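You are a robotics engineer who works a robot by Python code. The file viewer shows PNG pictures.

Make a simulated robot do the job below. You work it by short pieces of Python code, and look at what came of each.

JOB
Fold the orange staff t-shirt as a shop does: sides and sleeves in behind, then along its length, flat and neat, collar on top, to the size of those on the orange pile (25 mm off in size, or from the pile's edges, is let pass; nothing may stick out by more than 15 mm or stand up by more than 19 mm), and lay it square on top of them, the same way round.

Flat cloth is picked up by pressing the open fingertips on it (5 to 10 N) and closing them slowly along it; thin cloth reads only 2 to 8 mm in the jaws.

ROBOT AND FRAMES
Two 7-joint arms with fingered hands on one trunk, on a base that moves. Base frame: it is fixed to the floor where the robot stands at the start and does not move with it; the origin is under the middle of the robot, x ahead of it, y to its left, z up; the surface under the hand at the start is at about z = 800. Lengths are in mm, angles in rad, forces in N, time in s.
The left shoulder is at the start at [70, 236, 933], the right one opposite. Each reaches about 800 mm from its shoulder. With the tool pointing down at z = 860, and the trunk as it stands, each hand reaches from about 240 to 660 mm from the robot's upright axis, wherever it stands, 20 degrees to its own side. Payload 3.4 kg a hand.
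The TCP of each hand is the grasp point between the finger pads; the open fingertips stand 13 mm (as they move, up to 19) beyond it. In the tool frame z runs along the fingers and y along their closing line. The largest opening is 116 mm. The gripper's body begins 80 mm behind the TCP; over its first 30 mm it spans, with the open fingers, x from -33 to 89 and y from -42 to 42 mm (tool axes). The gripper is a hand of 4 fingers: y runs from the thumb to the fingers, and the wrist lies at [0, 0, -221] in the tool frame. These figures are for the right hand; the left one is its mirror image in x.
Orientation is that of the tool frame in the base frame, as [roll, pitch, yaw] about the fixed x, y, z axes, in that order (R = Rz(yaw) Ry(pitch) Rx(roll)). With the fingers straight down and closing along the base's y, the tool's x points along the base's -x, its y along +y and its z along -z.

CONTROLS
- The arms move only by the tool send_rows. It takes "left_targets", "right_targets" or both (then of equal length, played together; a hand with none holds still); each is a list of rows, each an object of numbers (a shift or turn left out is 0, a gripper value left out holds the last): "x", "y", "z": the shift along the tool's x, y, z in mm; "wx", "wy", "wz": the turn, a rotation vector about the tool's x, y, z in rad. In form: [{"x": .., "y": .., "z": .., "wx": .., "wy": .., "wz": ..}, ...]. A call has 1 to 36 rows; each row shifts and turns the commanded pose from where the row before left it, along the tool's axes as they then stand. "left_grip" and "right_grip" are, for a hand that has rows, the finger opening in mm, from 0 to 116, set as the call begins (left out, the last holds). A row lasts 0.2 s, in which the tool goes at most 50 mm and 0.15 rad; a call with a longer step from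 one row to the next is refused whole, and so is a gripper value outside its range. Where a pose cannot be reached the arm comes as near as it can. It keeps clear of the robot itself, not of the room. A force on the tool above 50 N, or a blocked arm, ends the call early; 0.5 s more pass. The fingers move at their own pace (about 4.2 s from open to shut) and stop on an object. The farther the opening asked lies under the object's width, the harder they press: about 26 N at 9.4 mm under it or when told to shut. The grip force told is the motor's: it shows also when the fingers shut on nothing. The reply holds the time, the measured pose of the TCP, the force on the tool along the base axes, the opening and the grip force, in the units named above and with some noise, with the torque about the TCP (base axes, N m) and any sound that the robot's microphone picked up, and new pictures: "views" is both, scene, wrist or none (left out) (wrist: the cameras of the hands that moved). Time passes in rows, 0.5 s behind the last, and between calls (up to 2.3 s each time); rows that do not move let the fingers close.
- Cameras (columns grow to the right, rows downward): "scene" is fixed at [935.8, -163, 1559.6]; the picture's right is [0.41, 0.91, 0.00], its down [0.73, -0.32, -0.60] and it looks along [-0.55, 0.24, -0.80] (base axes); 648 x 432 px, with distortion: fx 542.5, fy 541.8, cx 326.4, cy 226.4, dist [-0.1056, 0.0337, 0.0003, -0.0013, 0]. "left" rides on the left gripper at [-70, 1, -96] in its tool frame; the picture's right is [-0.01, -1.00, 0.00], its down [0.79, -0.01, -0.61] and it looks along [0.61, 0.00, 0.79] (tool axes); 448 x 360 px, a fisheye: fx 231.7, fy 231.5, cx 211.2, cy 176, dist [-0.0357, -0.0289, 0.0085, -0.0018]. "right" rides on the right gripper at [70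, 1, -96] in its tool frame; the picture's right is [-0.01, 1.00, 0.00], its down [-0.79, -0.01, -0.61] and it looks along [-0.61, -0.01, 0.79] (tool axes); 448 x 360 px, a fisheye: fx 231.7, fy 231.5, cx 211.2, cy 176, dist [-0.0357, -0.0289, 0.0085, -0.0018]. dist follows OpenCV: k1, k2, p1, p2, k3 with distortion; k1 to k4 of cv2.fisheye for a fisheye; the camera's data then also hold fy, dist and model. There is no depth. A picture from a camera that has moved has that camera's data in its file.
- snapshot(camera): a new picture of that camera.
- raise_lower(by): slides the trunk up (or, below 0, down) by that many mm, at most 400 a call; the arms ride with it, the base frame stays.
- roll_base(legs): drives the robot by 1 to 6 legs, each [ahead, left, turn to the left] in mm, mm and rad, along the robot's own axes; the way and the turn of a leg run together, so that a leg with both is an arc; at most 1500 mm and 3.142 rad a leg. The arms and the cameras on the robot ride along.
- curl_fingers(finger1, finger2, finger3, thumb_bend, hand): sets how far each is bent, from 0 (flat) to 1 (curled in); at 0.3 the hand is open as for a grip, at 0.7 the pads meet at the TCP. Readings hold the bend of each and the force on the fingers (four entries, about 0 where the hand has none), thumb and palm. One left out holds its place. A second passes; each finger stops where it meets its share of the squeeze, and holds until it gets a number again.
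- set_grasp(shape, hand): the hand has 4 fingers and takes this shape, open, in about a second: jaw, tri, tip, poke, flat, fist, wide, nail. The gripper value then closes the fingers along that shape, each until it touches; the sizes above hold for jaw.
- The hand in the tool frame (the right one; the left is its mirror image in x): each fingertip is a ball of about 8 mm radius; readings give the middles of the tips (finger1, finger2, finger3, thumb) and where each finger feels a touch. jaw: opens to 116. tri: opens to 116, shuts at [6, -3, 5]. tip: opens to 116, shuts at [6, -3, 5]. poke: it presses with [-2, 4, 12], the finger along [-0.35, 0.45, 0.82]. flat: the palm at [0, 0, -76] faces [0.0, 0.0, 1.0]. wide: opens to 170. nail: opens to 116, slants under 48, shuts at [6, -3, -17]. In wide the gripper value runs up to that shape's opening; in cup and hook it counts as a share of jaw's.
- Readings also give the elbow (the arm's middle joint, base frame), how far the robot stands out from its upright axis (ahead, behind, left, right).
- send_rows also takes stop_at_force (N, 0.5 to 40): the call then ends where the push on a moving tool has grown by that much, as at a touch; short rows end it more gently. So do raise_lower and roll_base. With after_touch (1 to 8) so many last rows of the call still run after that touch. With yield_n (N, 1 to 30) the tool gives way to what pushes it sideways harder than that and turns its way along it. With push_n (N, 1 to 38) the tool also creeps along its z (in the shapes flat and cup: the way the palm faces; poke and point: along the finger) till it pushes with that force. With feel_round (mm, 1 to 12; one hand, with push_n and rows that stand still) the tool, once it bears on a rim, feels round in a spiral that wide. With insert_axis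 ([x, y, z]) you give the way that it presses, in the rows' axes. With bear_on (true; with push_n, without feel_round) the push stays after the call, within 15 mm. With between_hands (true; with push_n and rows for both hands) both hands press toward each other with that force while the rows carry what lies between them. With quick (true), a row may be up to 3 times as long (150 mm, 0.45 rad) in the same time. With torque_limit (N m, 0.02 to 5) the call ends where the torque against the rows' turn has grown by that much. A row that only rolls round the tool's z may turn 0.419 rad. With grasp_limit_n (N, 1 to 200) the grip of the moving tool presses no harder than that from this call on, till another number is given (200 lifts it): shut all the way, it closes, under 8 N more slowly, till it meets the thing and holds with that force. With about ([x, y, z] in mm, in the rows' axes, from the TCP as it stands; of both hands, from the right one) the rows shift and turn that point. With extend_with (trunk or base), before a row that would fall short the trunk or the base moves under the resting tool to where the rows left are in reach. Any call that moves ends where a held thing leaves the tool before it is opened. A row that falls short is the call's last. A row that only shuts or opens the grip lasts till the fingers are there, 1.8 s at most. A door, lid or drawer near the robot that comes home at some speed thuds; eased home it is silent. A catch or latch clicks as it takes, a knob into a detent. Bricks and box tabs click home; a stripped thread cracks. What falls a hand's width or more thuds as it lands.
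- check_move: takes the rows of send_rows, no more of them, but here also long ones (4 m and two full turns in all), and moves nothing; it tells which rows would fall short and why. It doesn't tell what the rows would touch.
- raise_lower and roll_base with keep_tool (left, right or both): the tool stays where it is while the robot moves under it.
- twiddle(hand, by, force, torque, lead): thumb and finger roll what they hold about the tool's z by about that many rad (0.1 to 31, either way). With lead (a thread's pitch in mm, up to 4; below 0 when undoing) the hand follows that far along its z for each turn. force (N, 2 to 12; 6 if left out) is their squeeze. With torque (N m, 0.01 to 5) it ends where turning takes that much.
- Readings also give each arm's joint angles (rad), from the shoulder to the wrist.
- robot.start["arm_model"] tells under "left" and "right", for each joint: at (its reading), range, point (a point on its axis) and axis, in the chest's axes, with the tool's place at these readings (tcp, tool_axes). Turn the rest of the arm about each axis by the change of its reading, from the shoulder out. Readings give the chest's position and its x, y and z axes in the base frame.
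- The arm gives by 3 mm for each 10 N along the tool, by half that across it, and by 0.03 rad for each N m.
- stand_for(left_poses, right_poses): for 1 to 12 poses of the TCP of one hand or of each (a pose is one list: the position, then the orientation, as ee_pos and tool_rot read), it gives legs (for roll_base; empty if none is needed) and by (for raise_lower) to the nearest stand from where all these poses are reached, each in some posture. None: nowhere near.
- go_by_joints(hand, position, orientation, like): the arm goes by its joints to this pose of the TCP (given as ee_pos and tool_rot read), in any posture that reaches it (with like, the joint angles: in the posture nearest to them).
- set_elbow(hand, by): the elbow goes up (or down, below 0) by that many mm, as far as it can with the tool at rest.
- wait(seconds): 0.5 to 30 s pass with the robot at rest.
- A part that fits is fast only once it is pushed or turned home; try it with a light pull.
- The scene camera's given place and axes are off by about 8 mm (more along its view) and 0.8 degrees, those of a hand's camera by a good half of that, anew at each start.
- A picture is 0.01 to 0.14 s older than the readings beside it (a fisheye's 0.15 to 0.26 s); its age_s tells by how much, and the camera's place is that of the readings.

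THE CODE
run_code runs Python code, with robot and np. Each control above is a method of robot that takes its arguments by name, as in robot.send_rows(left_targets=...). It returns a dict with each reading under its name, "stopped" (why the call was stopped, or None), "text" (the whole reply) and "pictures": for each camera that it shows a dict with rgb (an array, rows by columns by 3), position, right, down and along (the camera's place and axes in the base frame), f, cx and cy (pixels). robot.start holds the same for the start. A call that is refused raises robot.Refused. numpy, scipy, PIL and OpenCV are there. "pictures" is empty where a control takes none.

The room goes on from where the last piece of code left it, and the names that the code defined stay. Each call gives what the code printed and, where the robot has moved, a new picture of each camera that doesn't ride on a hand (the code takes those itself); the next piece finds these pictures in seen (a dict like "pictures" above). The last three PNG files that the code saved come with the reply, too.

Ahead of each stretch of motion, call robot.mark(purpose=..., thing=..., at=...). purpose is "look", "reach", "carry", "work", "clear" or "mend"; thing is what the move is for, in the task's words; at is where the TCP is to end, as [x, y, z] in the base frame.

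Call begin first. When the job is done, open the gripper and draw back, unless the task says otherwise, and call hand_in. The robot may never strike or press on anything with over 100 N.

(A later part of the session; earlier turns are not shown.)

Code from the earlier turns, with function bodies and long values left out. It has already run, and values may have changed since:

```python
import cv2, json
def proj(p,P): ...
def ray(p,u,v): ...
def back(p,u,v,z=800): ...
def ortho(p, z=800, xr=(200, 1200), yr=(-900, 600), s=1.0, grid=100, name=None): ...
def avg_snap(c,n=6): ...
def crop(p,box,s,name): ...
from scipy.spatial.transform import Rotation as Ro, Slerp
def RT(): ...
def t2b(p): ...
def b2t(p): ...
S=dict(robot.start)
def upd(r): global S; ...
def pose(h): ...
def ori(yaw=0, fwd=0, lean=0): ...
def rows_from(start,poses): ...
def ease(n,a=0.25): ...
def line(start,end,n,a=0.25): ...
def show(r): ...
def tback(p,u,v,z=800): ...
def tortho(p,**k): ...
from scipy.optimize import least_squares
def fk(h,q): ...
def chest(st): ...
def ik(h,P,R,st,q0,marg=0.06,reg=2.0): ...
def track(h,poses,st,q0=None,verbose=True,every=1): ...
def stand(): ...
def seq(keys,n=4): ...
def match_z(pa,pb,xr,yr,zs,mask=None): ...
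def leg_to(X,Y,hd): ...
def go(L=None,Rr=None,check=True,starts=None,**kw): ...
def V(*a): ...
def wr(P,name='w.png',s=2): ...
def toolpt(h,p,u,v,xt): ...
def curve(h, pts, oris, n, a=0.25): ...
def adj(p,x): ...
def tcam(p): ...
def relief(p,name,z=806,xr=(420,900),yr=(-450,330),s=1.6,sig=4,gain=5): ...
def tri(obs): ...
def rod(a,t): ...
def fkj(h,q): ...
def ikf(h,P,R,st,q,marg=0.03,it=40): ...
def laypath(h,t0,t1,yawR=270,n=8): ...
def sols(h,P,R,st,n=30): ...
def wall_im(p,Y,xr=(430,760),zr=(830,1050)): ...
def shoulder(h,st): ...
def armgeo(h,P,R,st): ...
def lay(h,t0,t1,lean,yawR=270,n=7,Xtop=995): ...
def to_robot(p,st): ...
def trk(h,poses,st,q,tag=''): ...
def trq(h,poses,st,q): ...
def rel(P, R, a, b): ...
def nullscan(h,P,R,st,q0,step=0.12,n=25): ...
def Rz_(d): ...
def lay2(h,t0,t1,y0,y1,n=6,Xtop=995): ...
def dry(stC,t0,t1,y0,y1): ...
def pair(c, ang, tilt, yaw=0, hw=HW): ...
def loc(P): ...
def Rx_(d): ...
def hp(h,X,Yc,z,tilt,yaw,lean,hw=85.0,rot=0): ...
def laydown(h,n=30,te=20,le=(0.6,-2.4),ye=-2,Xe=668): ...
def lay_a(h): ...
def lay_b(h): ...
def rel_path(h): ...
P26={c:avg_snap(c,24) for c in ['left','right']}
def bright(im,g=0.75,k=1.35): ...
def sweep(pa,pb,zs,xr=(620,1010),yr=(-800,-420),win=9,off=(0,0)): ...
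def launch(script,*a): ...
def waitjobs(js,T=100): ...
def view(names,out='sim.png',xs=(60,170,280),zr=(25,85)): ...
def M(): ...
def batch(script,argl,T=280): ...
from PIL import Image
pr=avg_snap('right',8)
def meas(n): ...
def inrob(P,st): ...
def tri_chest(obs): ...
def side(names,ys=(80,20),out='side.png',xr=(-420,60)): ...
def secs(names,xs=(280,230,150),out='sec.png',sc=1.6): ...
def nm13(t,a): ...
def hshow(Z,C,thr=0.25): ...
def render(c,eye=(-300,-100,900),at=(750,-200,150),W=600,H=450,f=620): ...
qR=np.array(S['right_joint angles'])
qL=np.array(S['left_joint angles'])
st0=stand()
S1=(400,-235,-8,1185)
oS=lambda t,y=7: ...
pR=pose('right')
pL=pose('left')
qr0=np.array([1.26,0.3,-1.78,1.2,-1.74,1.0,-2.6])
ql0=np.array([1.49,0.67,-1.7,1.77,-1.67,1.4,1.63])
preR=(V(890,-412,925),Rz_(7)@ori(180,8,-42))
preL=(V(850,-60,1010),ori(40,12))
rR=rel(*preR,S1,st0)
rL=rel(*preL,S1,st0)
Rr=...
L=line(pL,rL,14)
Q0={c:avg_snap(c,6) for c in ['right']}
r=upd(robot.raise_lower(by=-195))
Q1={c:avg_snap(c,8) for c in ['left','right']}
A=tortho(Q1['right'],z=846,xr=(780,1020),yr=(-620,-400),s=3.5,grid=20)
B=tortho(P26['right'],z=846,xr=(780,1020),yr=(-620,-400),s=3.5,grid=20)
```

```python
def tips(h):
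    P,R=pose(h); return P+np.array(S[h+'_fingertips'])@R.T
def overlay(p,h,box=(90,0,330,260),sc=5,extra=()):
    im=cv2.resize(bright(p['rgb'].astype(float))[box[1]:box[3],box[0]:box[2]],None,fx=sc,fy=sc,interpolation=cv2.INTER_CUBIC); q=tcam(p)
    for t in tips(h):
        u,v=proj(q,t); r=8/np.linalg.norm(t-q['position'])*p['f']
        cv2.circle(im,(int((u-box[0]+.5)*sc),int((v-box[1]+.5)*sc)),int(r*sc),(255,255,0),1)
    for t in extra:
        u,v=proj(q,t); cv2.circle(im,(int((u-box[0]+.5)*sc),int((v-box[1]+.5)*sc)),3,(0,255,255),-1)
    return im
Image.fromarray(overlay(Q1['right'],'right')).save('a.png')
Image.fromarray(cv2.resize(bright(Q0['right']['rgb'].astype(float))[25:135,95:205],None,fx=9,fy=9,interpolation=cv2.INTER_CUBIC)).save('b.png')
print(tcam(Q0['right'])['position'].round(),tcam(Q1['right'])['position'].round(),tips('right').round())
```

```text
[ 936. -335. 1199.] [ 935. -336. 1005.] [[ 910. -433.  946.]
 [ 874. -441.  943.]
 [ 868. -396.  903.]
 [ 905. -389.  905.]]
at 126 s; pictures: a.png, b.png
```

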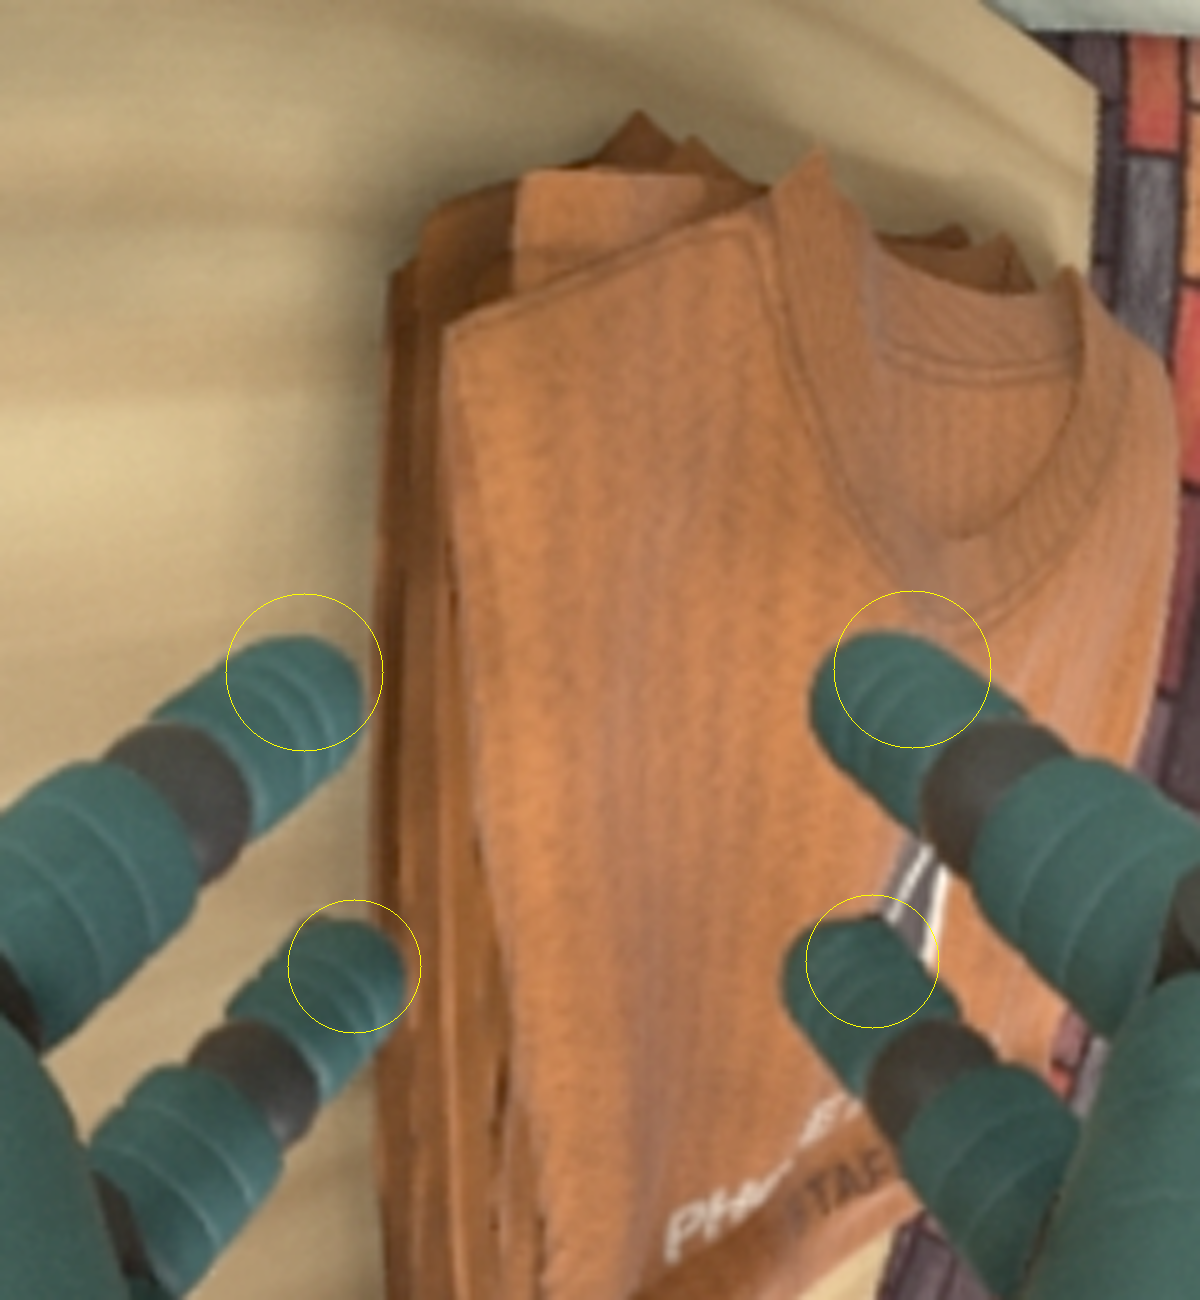

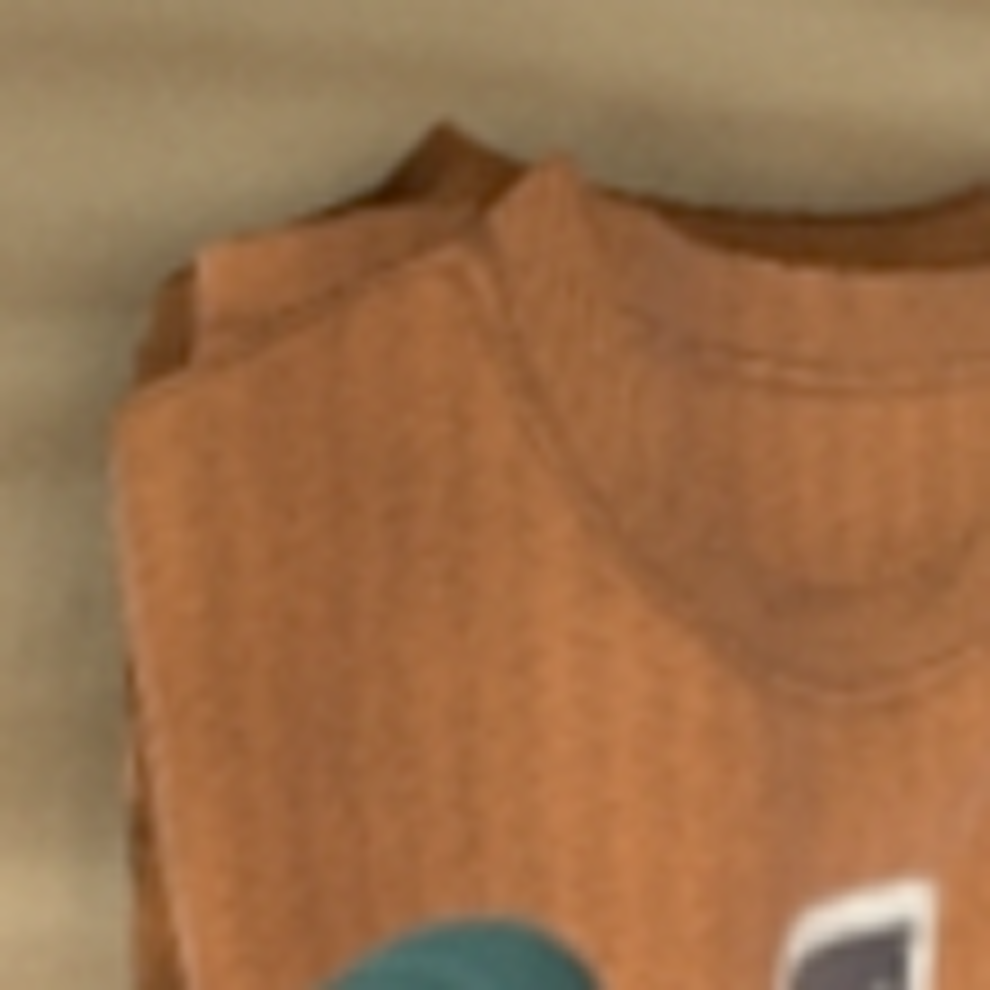

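```python
def fixcam(p,x):
    q=dict(p); A=np.array([p['right'],p['down'],p['along']]).T; B=A@Ro.from_rotvec(np.radians(x[:3])).as_matrix()
    q['position']=np.asarray(p['position'])+A@x[3:6]; q['right'],q['down'],q['along']=B.T; return q
q1=lambda u,v:(90+u/5-.5,v/5-.5); q0=lambda u,v:(95+u/9-.5,25+v/9-.5); p26=lambda u,v:(u/3-.5,v/3-.5)
FE={'sh':[(Q1['right'],*q1(447,330)),(Q0['right'],*q0(112,415)),(P26['right'],*p26(1045,107))],
 'hem':[(Q1['right'],*q1(522,170)),(Q0['right'],*q0(198,248)),(P26['right'],*p26(1088,150))],
 'tip':[(Q1['right'],*q1(820,145)),(Q0['right'],*q0(555,150)),(P26['right'],*p26(1102,266))],
 'ptip':[(Q1['right'],*q1(638,108)),(Q0['right'],*q0(448,118))],
 'corner':[(Q1['right'],*q1(1097,92)),(Q0['right'],238,19.5),(pr,284,77)],
 'tipR':[(Q1['right'],*q1(1072,265)),(pr,(1376-896)/2-.5,62/2-.5)]}
TP=[q1(877,698),q1(840,970),q1(350,973),q1(298,700)]; tp3=tips('right')
def res(x):
    o=[]
    for k,ob in FE.items():
        X=tri([(fixcam(p,x),u,v) for p,u,v in ob])[0]
        for p,u,v in ob: o+=list(np.array(proj(tcam(fixcam(p,x)),X))-[u,v])
    for t,uv in zip(tp3,TP): o+=list((np.array(proj(tcam(fixcam(Q1['right'],x)),t))-uv)/1.5)
    return np.r_[o,x[:3]/0.6,x[3:]/4]
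sol=least_squares(res,np.zeros(6)+1e-3,diff_step=None,x_scale=1,method='lm'); XR=sol.x; print(XR.round(2),np.round(sol.fun,1))
for k,ob in FE.items(): print(k,tri([(fixcam(p,XR),u,v) for p,u,v in ob]),tri(ob)[0].round())
```

```text
[ 0.04  0.18 -0.67  2.05 -1.86 -5.75] [-0.2 -0.3  0.2  0.2  0.  -0.1  1.4 -0.9  0.5 -0.3 -0.9 -1.1 -0.5 -0.3
  0.3  0.3  0.2  0.  -0.  -0.2  0.   0.2 -0.5 -0.   0.9  0.1 -0.4 -0.6
 -0.5  0.5  1.   0.   0.2  0.3  0.1  1.  -0.8  0.4  0.  -0.4  0.1  0.3
 -1.1  0.5 -0.5 -1.4]
sh (array([ 946.9845732 , -437.99725715,  856.67927738]), [0.3, 0.4, 0.1]) [ 945. -443.  851.]
hem (array([ 977.40513159, -452.67903267,  854.46416267]), [1.4, 0.9, 2.2]) [ 976. -458.  849.]
tip (array([ 996.61494181, -517.14725481,  861.98515884]), [0.6, 0.7, 0.3]) [ 994. -523.  857.]
ptip (array([1012.06941223, -522.24026751,  802.91223111]), [0.3, 0.3]) [1009. -527.  798.]
corner (array([1106.46984961, -774.45055849,  799.90351366]), [1.1, 2.3, 1.2]) [1101. -779.  798.]
tipR (array([1002.06359217, -671.78852242,  843.77552502]), [1.2, 1.2]) [ 998. -677.  841.]
at 126 s; pictures: none, as the robot has not moved
```

```python
XL=np.zeros(6)
def snap(c,n=6):
    p=avg_snap(c,n); return fixcam(p,XR if c=='right' else XL) if c!='scene' else p
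a1,a0,a26=[fixcam(p,XR) for p in(Q1['right'],Q0['right'],P26['right'])]
print('pile top sh',tri([(a1,*q1(428,212)),(a0,*q0(160,288))])); print('pile low sh',tri([(a1,*q1(388,275)),(a0,*q0(134,362))]))
print('pile foot',[tback(a1,*q1(u,v),802).round() for u,v in[(388,290),(380,500),(372,750),(378,1000)]])
print('neck seam',tri([(a1,*q1(738,232)),(a0,*q0(452,262))]),'neck bottom',tri([(a1,*q1(975,628)),(a0,*q0(850,700))]))
for z in (850,856): print('edge',z,[tback(a1,*q1(u,v),z).round()[:2] for u,v in[(443,380),(452,560),(470,760),(495,930)]],[tback(a0,*q0(u,v),z).round()[:2] for u,v in[(112,450),(130,650),(160,850)]])
Z,C=sweep(a1,a0,np.arange(836,880,1.),xr=(860,990),yr=(-580,-430),win=9)
for X in (950,930,910,890): print(X,[(int(Z[990-X,-430-Y]),round(float(C[990-X,-430-Y]),1)) for Y in(-450,-465,-480,-495,-510,-525)])
```

```text
pile top sh (array([ 972.63437976, -457.07186697,  818.71789457]), [0.1, 0.1])
pile low sh (array([ 959.33234637, -456.07754625,  808.15213979]), [0.6, 0.6])
pile foot [array([ 957., -460.,  802.]), array([ 912., -462.,  802.]), array([ 857., -462.,  802.]), array([ 792., -464.,  802.])]
neck seam (array([ 973.72254378, -499.55038796,  858.98940893]), [0.8, 0.8]) neck bottom (array([ 891.09677702, -586.43228072,  873.00555157]), [0.9, 0.9])
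edge 850 [array([ 939., -443.]), array([ 908., -447.]), array([ 870., -454.]), array([ 833., -462.])] [array([ 941., -440.]), array([ 905., -445.]), array([ 868., -451.])]
edge 856 [array([ 939., -439.]), array([ 909., -443.]), array([ 873., -449.]), array([ 837., -457.])] [array([ 941., -438.]), array([ 906., -443.]), array([ 870., -449.])]
950 [(852, 0.8), (852, 0.7), (862, 0.8), (861, 0.9), (861, 0.8), (862, 0.7)]
930 [(867, 0.7), (866, 0.7), (864, 0.6), (862, 0.8), (862, 0.7), (864, 0.8)]
910 [(871, 0.6), (867, 0.6), (864, 0.4), (862, 0.7), (862, 0.6), (865, 0.7)]
890 [(861, 0.5), (868, 0.6), (864, 0.5), (861, 0.8), (861, 0.7), (865, 0.5)]
at 126 s; pictures: none, as the robot has not moved
```

```python
def rows2(U,Lw,X=913,yaw=7):
    # pose and opening from the upper and lower fingertip rows, each (Y,z) at that X
    U=np.array(U,float);Lw=np.array(Lw,float); t=np.degrees(np.arctan2(U[1]-Lw[1],Lw[0]-U[0])); R=Rz_(yaw)@ori(180,0,-t)
    m=(U+Lw)/2; X=X-(m[0]+442)*np.tan(np.radians(yaw))
    return (V(X,m[0],m[1])-5*R[:,2],R),np.linalg.norm(U-Lw)-16
pA,wA=rows2((-484,877),(-424,839)); pB,wB=rows2((-505,868),(-442,835)); print(wA,wB)
p0=pose('right')
Rr=curve('right',[p0[0],(905,-432,885),pA[0],pB[0]],[p0[1],pA[1],pA[1],pB[1]],12); trq('right',Rr,stand(),np.array(S['right_joint angles']))
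robot.mark(purpose='mend',thing='orange staff t-shirt',at=t2b(pB[0]).round().tolist())
r=go(None,Rr,right_grip=55)
if r:
    Q2=snap('right',8); print(tips('right').round(),S['right_finger forces']); Image.fromarray(overlay(Q2,'right',box=(40,0,380,300),sc=4)).save('a.png')
```

```text
55.02112361825881 55.11961754677819
   right [ 917. -471.  856.] worst 0.3 [ 1.44  0.31 -1.82  1.29 -1.96  1.6  -0.78] elb [ 694. -570. 1145.]
stopped: None t 129.4
left T [ 850.6  -61.8 1011.3] z_t [ 0.21 -0.   -0.98] y_t [-0.63  0.77 -0.14] F [ 0.3 -0.4 -0.6] w 33.5 gf 0.1 elb [ 664.  210. 1209.] q [1.775, 1.18, -1.63, 2.238, -1.628, 1.546, 0.325]
right T [ 916.9 -471.5  855.2] z_t [ 0.05 -0.46 -0.89] y_t [ 0.11 -0.88  0.46] F [-1.   0.   0.4] w 54.9 gf 0.1 elb [ 694. -570. 1153.] q [1.487, 0.295, -1.874, 1.293, -1.909, 1.576, -0.764]
base T [ 398.9 -232.5] -8.0 chest z 1183.8 out [620.0, 260.0, 540.0, 360.0]
[[ 940. -503.  867.]
 [ 903. -508.  867.]
 [ 895. -445.  835.]
 [ 932. -439.  835.]] [0.0, 0.1, 0.0, 0.1, 0.1, 0.0]
at 129 s; pictures: scene, a.png
```

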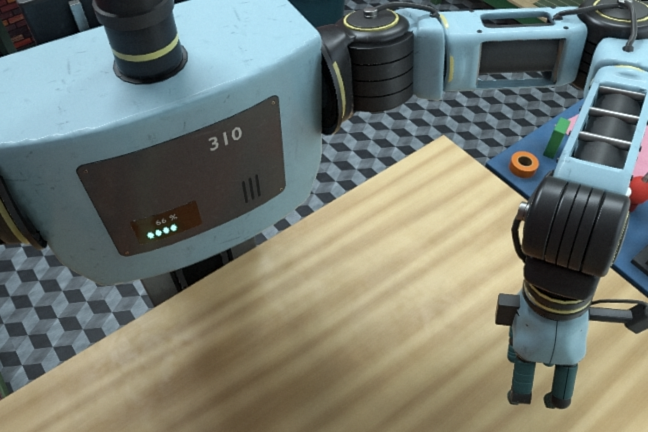

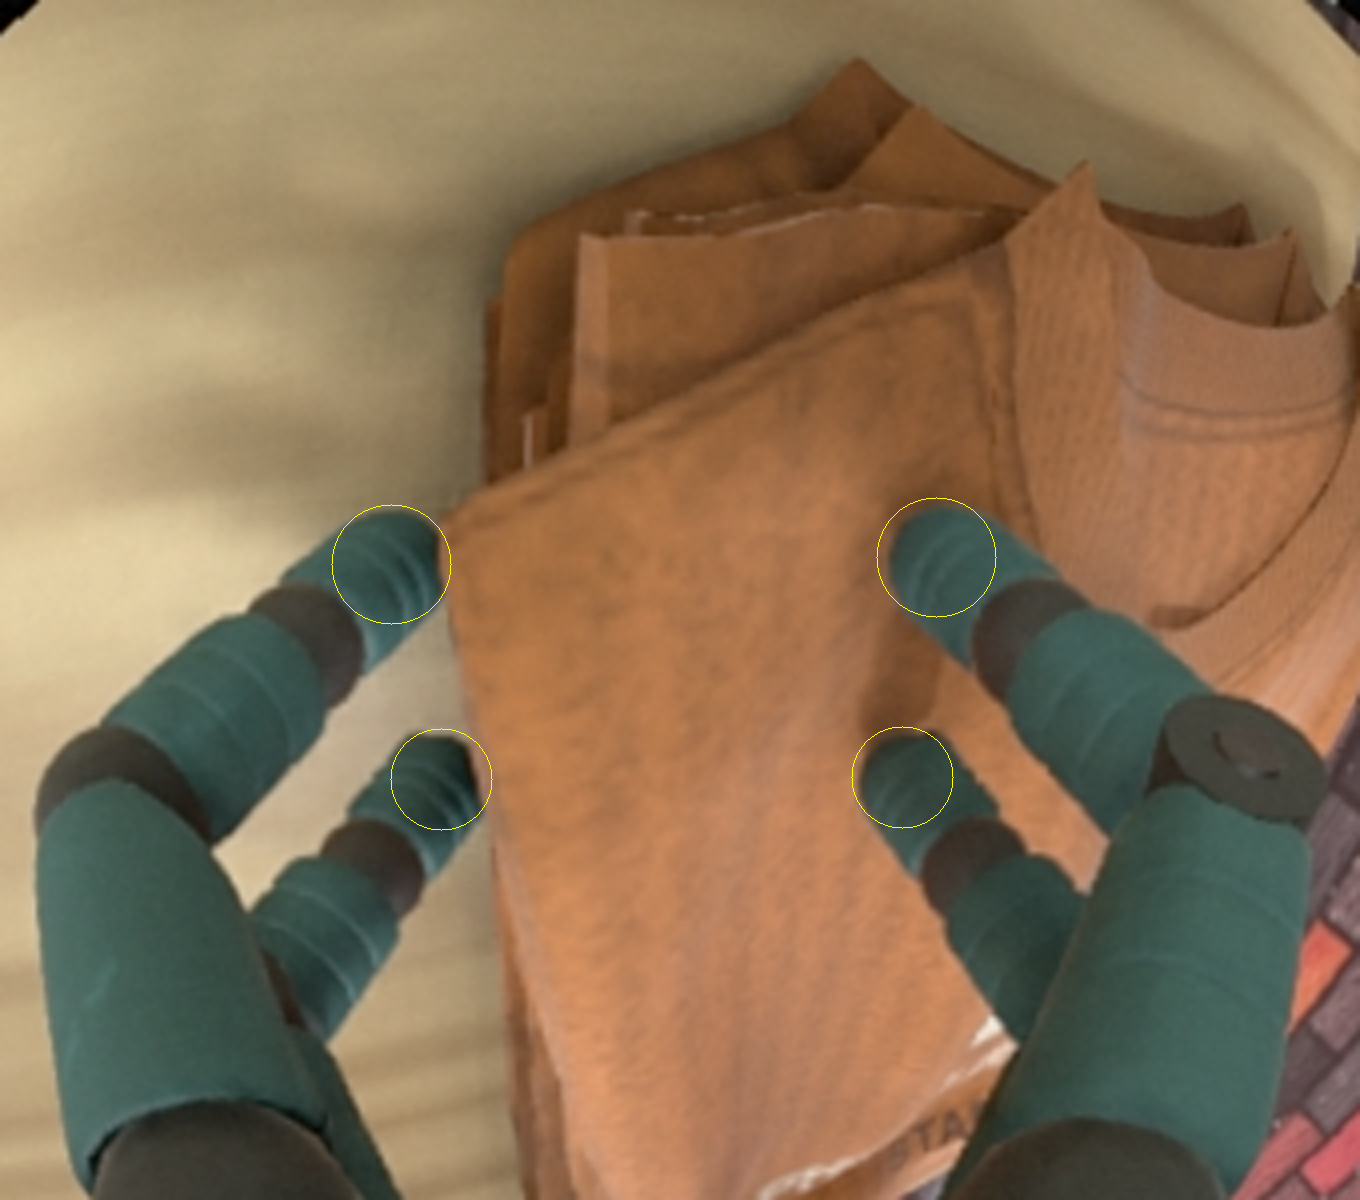

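```python
p0=pose('right'); out=Rz_(7)@V(0,1,0)
Rr=[(p0[0]+V(0,0,-2),p0[1]),(p0[0]+V(0,0,-3.5)+out*1,p0[1])]+[(p0[0]+V(0,0,-3.5)+out*s,p0[1]) for s in(4,8,12,15)]
r=go(None,Rr)
if r:
    Q3=snap('right',8); print(tips('right').round(),S['right_finger forces']); 
    A=tortho(Q2,z=860,xr=(860,1020),yr=(-600,-400),s=4,grid=20);B=tortho(Q3,z=860,xr=(860,1020),yr=(-600,-400),s=4,grid=20)
    Image.fromarray(bright(np.hstack([A,B]).astype(float))).save('b.png')
    Image.fromarray(overlay(Q3,'right',box=(40,0,380,300),sc=4)).save('a.png')
```

```text
stopped: None t 131.2
left T [ 850.6  -61.8 1011.3] z_t [ 0.21 -0.   -0.98] y_t [-0.63  0.77 -0.14] F [ 0.  -0.3 -0.4] w 33.5 gf 0.1 elb [ 664.  210. 1209.] q [1.775, 1.18, -1.63, 2.238, -1.628, 1.546, 0.325]
right T [ 915.7 -457.8  850.6] z_t [ 0.05 -0.46 -0.88] y_t [ 0.11 -0.88  0.47] F [-0.8 -0.4 -0.3] w 54.9 gf 0.1 elb [ 697. -559. 1149.] q [1.475, 0.257, -1.873, 1.271, -1.908, 1.58, -0.747]
base T [ 398.9 -232.5] -8.0 chest z 1183.8 out [620.0, 260.0, 540.0, 350.0]
[[ 939. -489.  862.]
 [ 901. -494.  863.]
 [ 893. -431.  830.]
 [ 931. -426.  830.]] [0.1, 0.0, 0.0, 0.1, 0.0, 0.0]
at 131 s; pictures: scene, b.png, a.png
```

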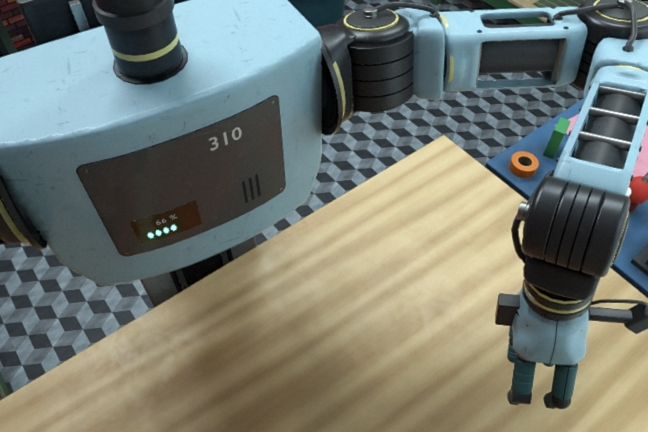

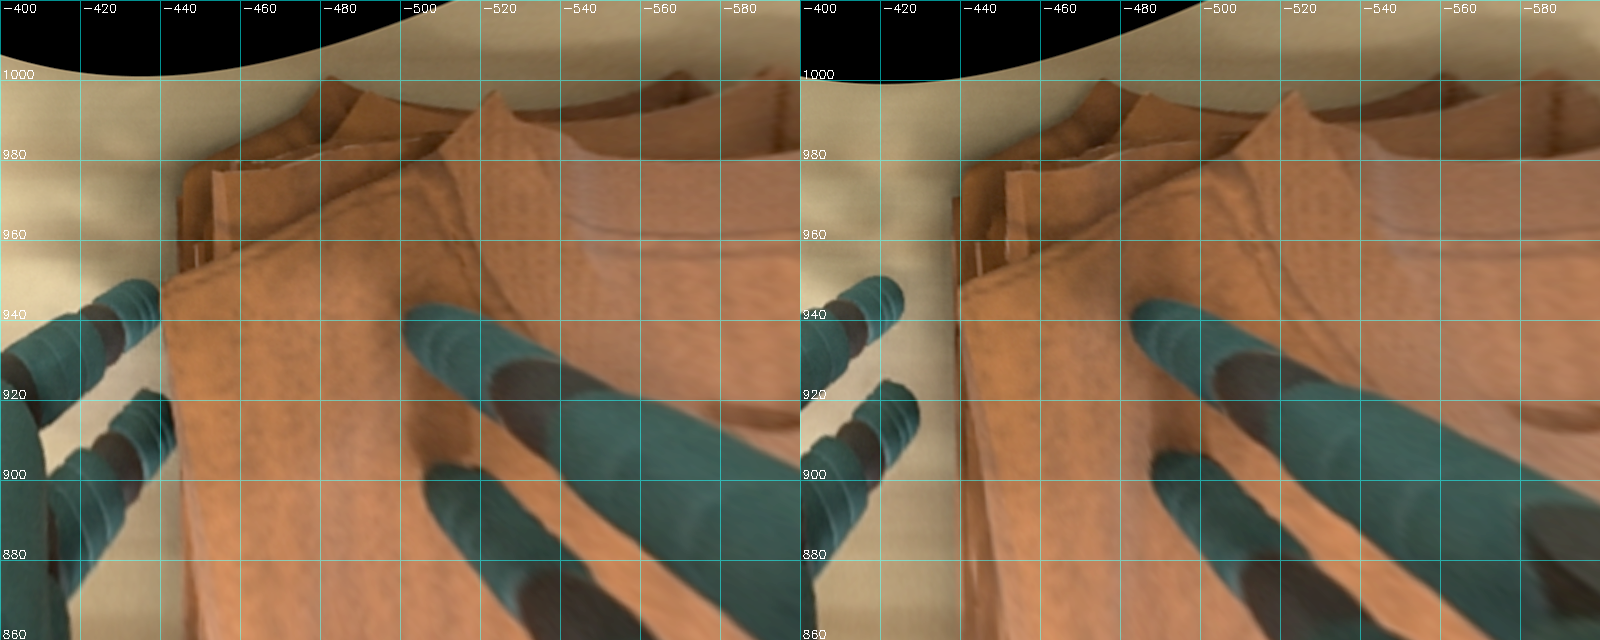

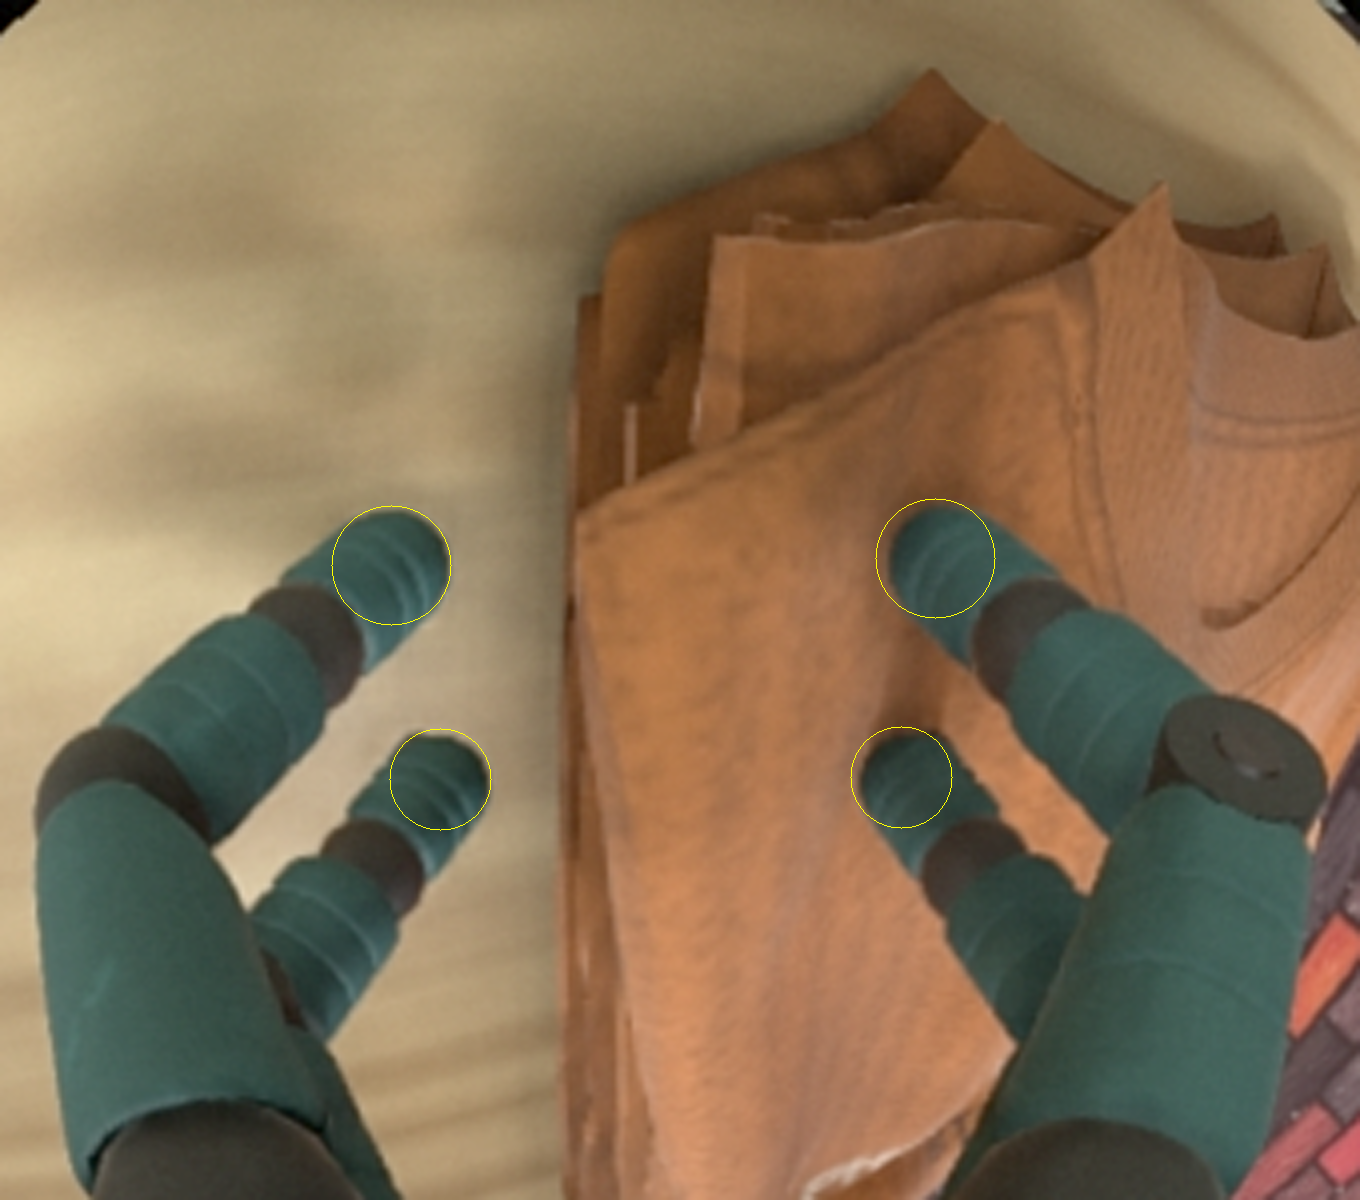

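```python
p0=pose('right')
Rr=[(p0[0]+V(0,0,z)+out*s,p0[1]) for z,s in[(-2,-1),(-4,-1),(-5,1),(-5,4),(-5,8)]]
r=go(None,Rr)
if r:
    Q4=snap('right',8); print(tips('right').round(),S['right_finger forces']); 
    A=tortho(Q3,z=858,xr=(860,1020),yr=(-600,-400),s=4,grid=20);B=tortho(Q4,z=858,xr=(860,1020),yr=(-600,-400),s=4,grid=20)
    Image.fromarray(bright(np.hstack([A,B]).astype(float))).save('b.png')
    Image.fromarray(overlay(Q4,'right',box=(40,0,380,300),sc=4)).save('a.png')
```

```text
stopped: None t 132.7
left T [ 850.5  -61.6 1011.2] z_t [ 0.21 -0.   -0.98] y_t [-0.63  0.77 -0.14] F [ 0.2 -0.1 -0.6] w 33.5 gf 0.2 elb [ 664.  210. 1209.] q [1.775, 1.18, -1.63, 2.238, -1.628, 1.546, 0.325]
right T [ 915.  -449.8  846.1] z_t [ 0.05 -0.46 -0.88] y_t [ 0.11 -0.88  0.47] F [-0.9 -0.6  1. ] w 55.2 gf 0.0 elb [ 698. -552. 1146.] q [1.463, 0.232, -1.874, 1.251, -1.909, 1.578, -0.738]
base T [ 398.9 -232.5] -8.0 chest z 1183.8 out [620.0, 260.0, 540.0, 340.0]
[[ 939. -481.  859.]
 [ 900. -486.  859.]
 [ 893. -423.  826.]
 [ 930. -418.  826.]] [0.0, 0.0, 0.0, 0.0, 0.0, 0.0]
at 133 s; pictures: scene, b.png, a.png
```

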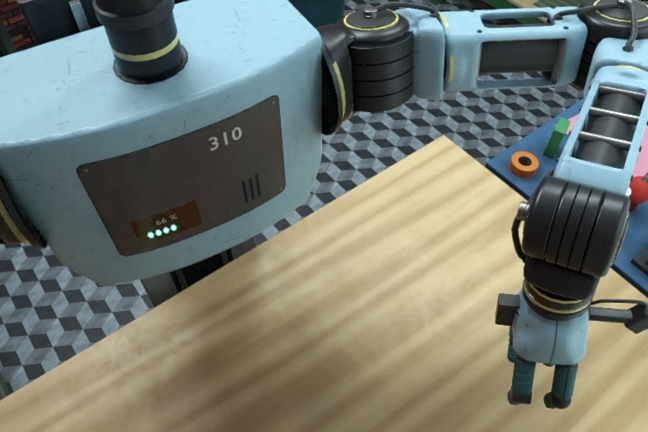

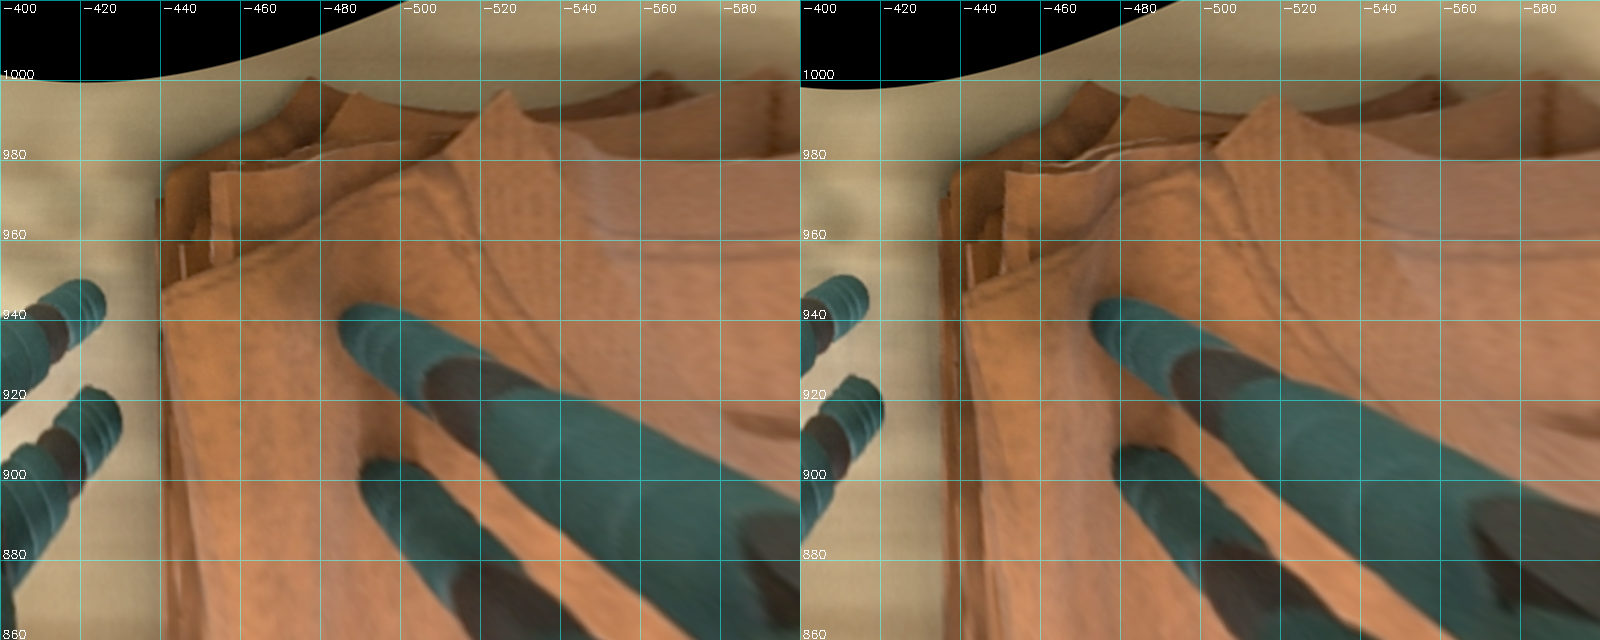

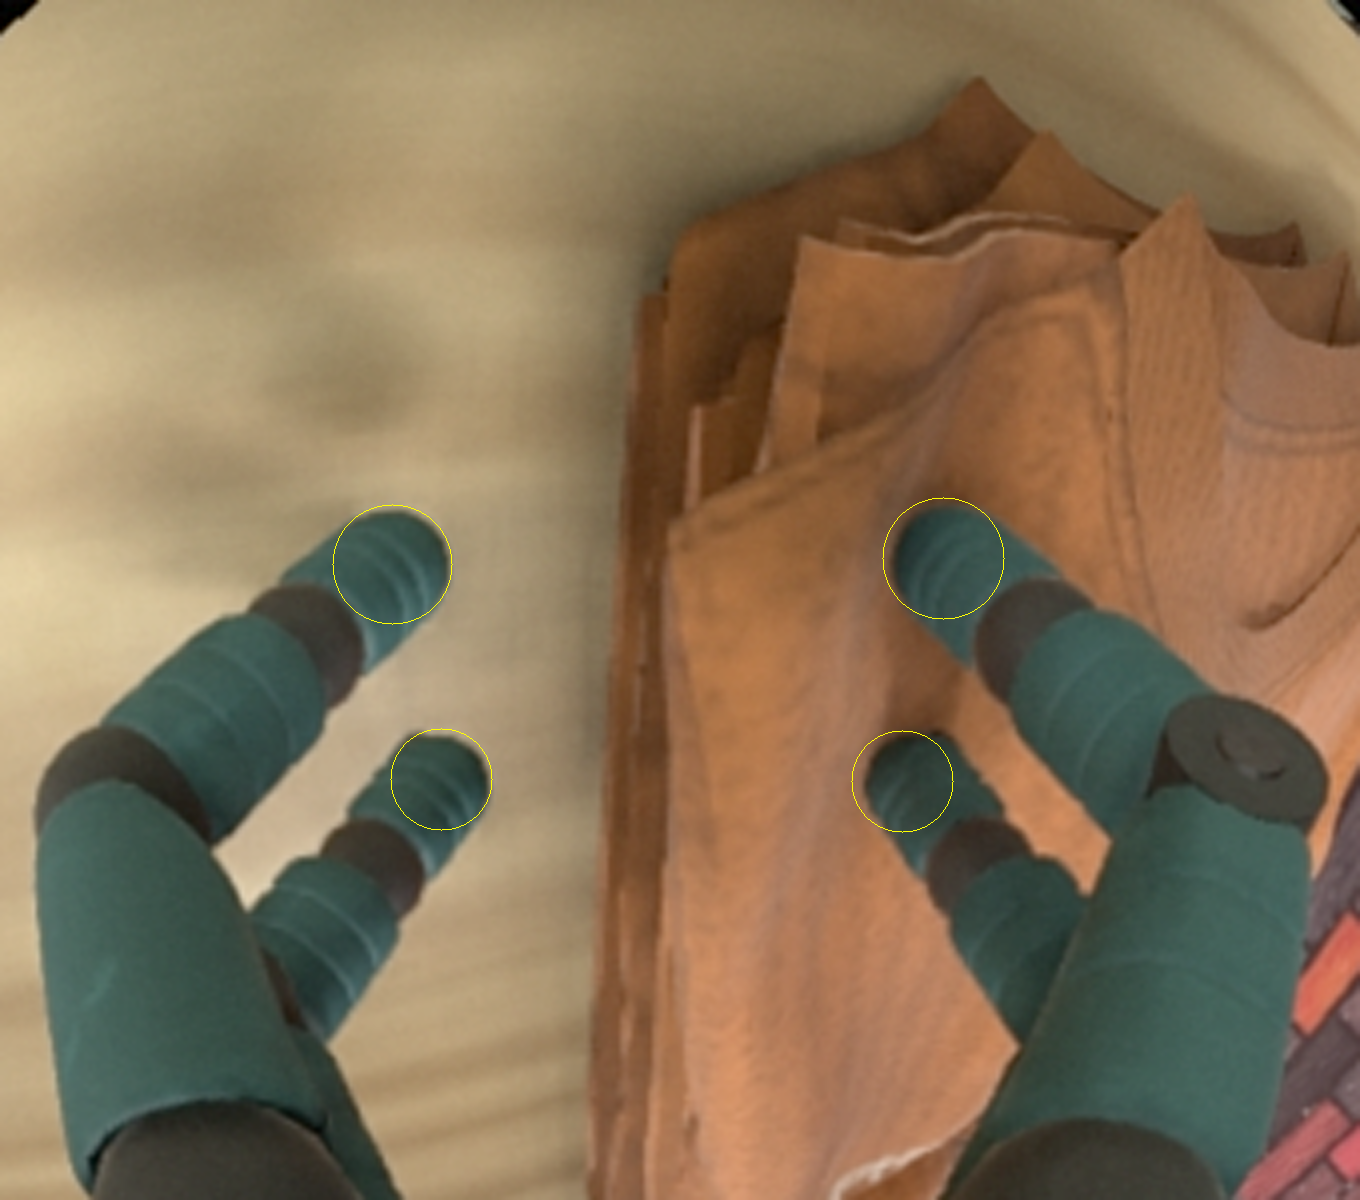

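```python
p0=pose('right'); d=np.array([-31,40.]); K=[rows2(np.array(l)+d,l,X=914)[0] for l in[(-424,840),(-441,838),(-444,850),(-446,862),(-457,864)]]
Rr=curve('right',[p0[0],p0[0]+V(0,0,10),K[0][0]],[p0[1],Slerp([0,1],Ro.from_matrix([p0[1],K[0][1]]))(0.3).as_matrix(),K[0][1]],6,a=0.1)
for a,b,n in zip(K[:-1],K[1:],(3,2,2,3)): Rr+=line(a,b,n,a=0)
trq('right',Rr,stand(),np.array(S['right_joint angles']))
r=go(None,Rr,right_grip=35)
if r:
    Q5=snap('right',8); print(tips('right').round(),S['right_finger forces']); 
    Image.fromarray(overlay(Q5,'right',box=(40,0,380,300),sc=4)).save('a.png')
```

```text
right [ 917. -469.  887.] worst 0.0 [ 1.5   0.04 -2.04  1.13 -2.02  1.82 -0.69] elb [ 711. -500. 1152.]
stopped: None t 136.4
left T [ 850.5  -61.5 1011.2] z_t [ 0.21 -0.   -0.98] y_t [-0.63  0.77 -0.14] F [ 0.2 -0.1 -0.6] w 33.5 gf 0.2 elb [ 664.  210. 1209.] q [1.775, 1.18, -1.63, 2.238, -1.628, 1.546, 0.325]
right T [ 917.2 -468.3  887.2] z_t [ 0.1  -0.78 -0.62] y_t [ 0.08 -0.61  0.79] F [-1.6 -0.  -0.3] w 34.7 gf 0.0 elb [ 709. -503. 1155.] q [1.511, 0.04, -2.04, 1.152, -2.014, 1.819, -0.681]
base T [ 398.9 -232.5] -8.0 chest z 1183.8 out [610.0, 260.0, 540.0, 300.0]
[[ 939. -486.  904.]
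 [ 901. -491.  905.]
 [ 897. -460.  864.]
 [ 935. -453.  864.]] [0.0, 0.1, 0.1, 0.0, 0.1, 0.1]
at 136 s; pictures: scene, a.png
```

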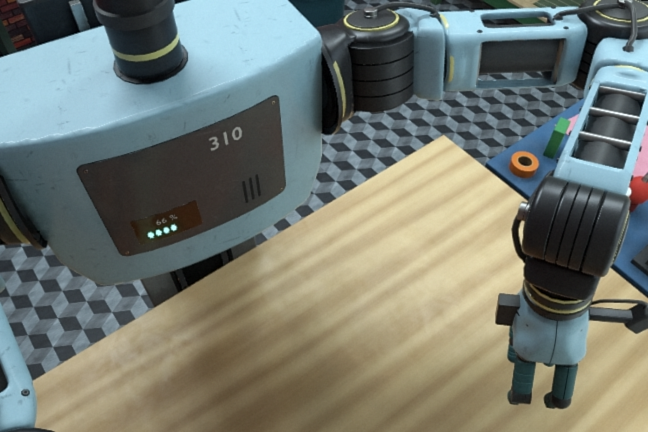

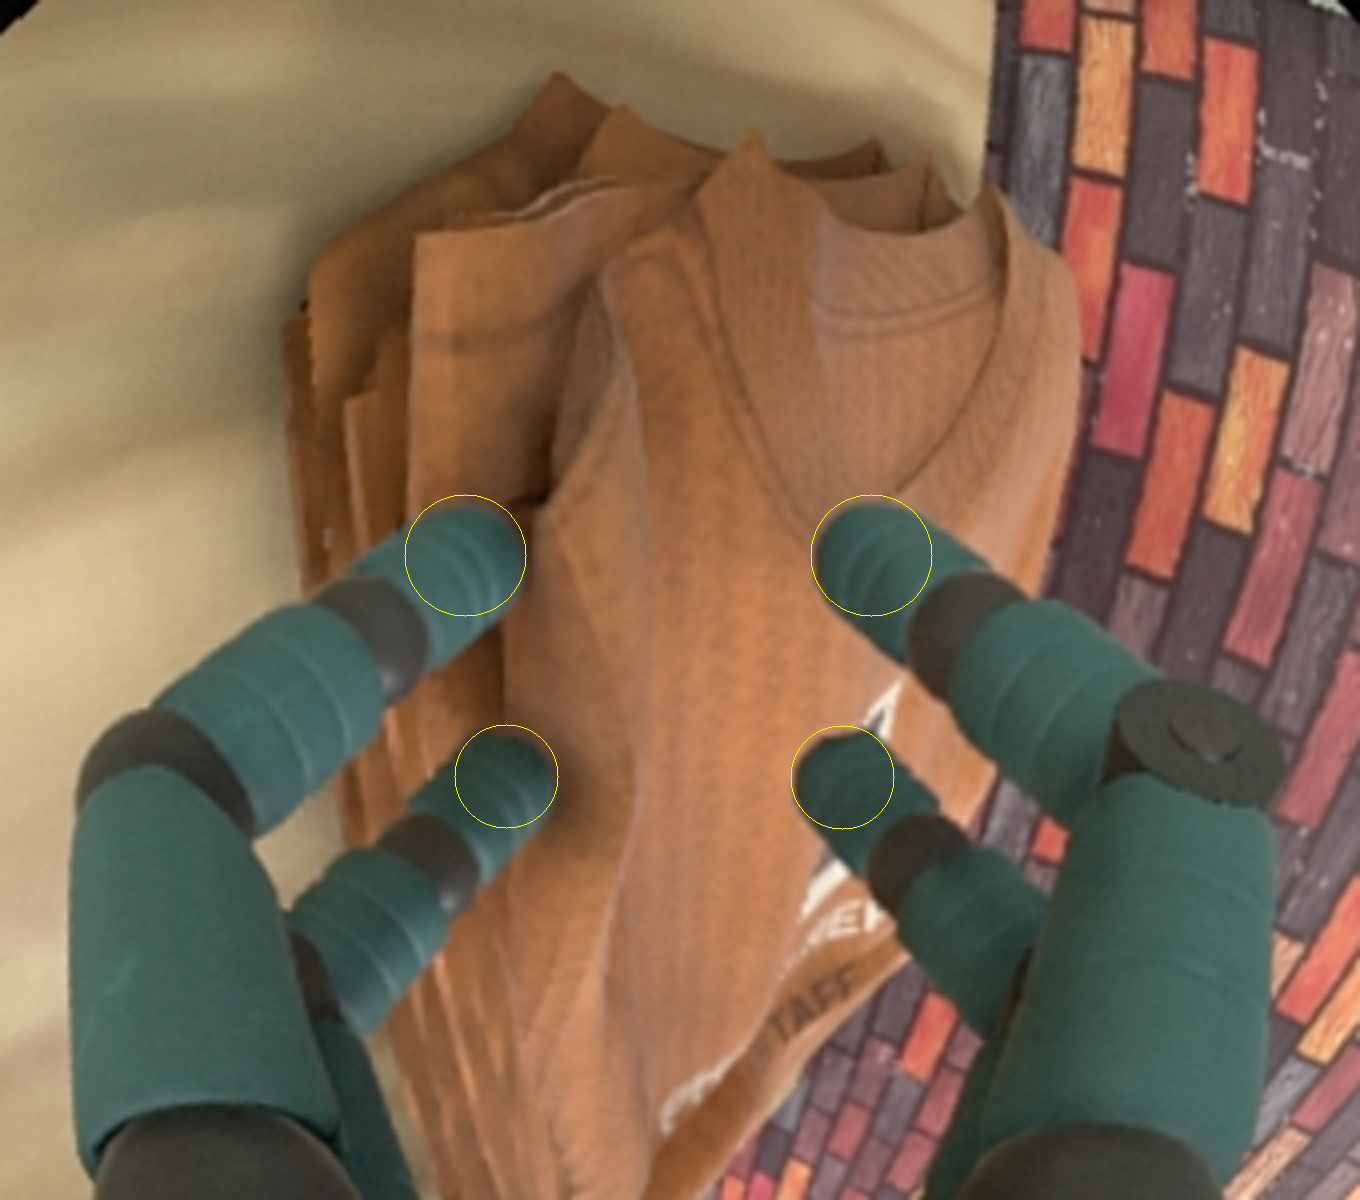

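```python
p0=pose('right'); lw=np.array([-457,864.5]); Rr=[]
for s in ease(7,0.25):
    t=np.radians(52-(52-12)*s); Rr.append(rows2(lw+51*np.array([-np.cos(t),np.sin(t)]),lw,X=913)[0])
r=go(None,Rr)
if r:
    Q6=snap('right',6); print(tips('right').round(),S['right_finger forces']); 
    Image.fromarray(overlay(Q6,'right',box=(40,0,380,300),sc=4)).save('a.png')
```

```text
stopped: None t 138.1
left T [ 850.5  -62.1 1011.3] z_t [ 0.21 -0.   -0.98] y_t [-0.63  0.77 -0.14] F [ 0.1 -0.2 -0.8] w 33.5 gf 0.1 elb [ 664.  210. 1209.] q [1.775, 1.18, -1.63, 2.238, -1.628, 1.545, 0.325]
right T [ 917.7 -481.2  874.6] z_t [ 0.02 -0.21 -0.98] y_t [ 0.11 -0.97  0.21] F [-1.1 -0.   0.3] w 34.7 gf 0.2 elb [ 674. -616. 1162.] q [1.506, 0.483, -1.763, 1.37, -1.758, 1.47, -0.906]
base T [ 398.9 -232.5] -8.0 chest z 1183.8 out [640.0, 260.0, 540.0, 410.0]
[[ 940. -506.  875.]
 [ 902. -510.  875.]
 [ 896. -459.  864.]
 [ 934. -455.  865.]] [0.0, 0.1, 0.0, 0.1, 0.1, 0.0]
at 138 s; pictures: scene, a.png
```

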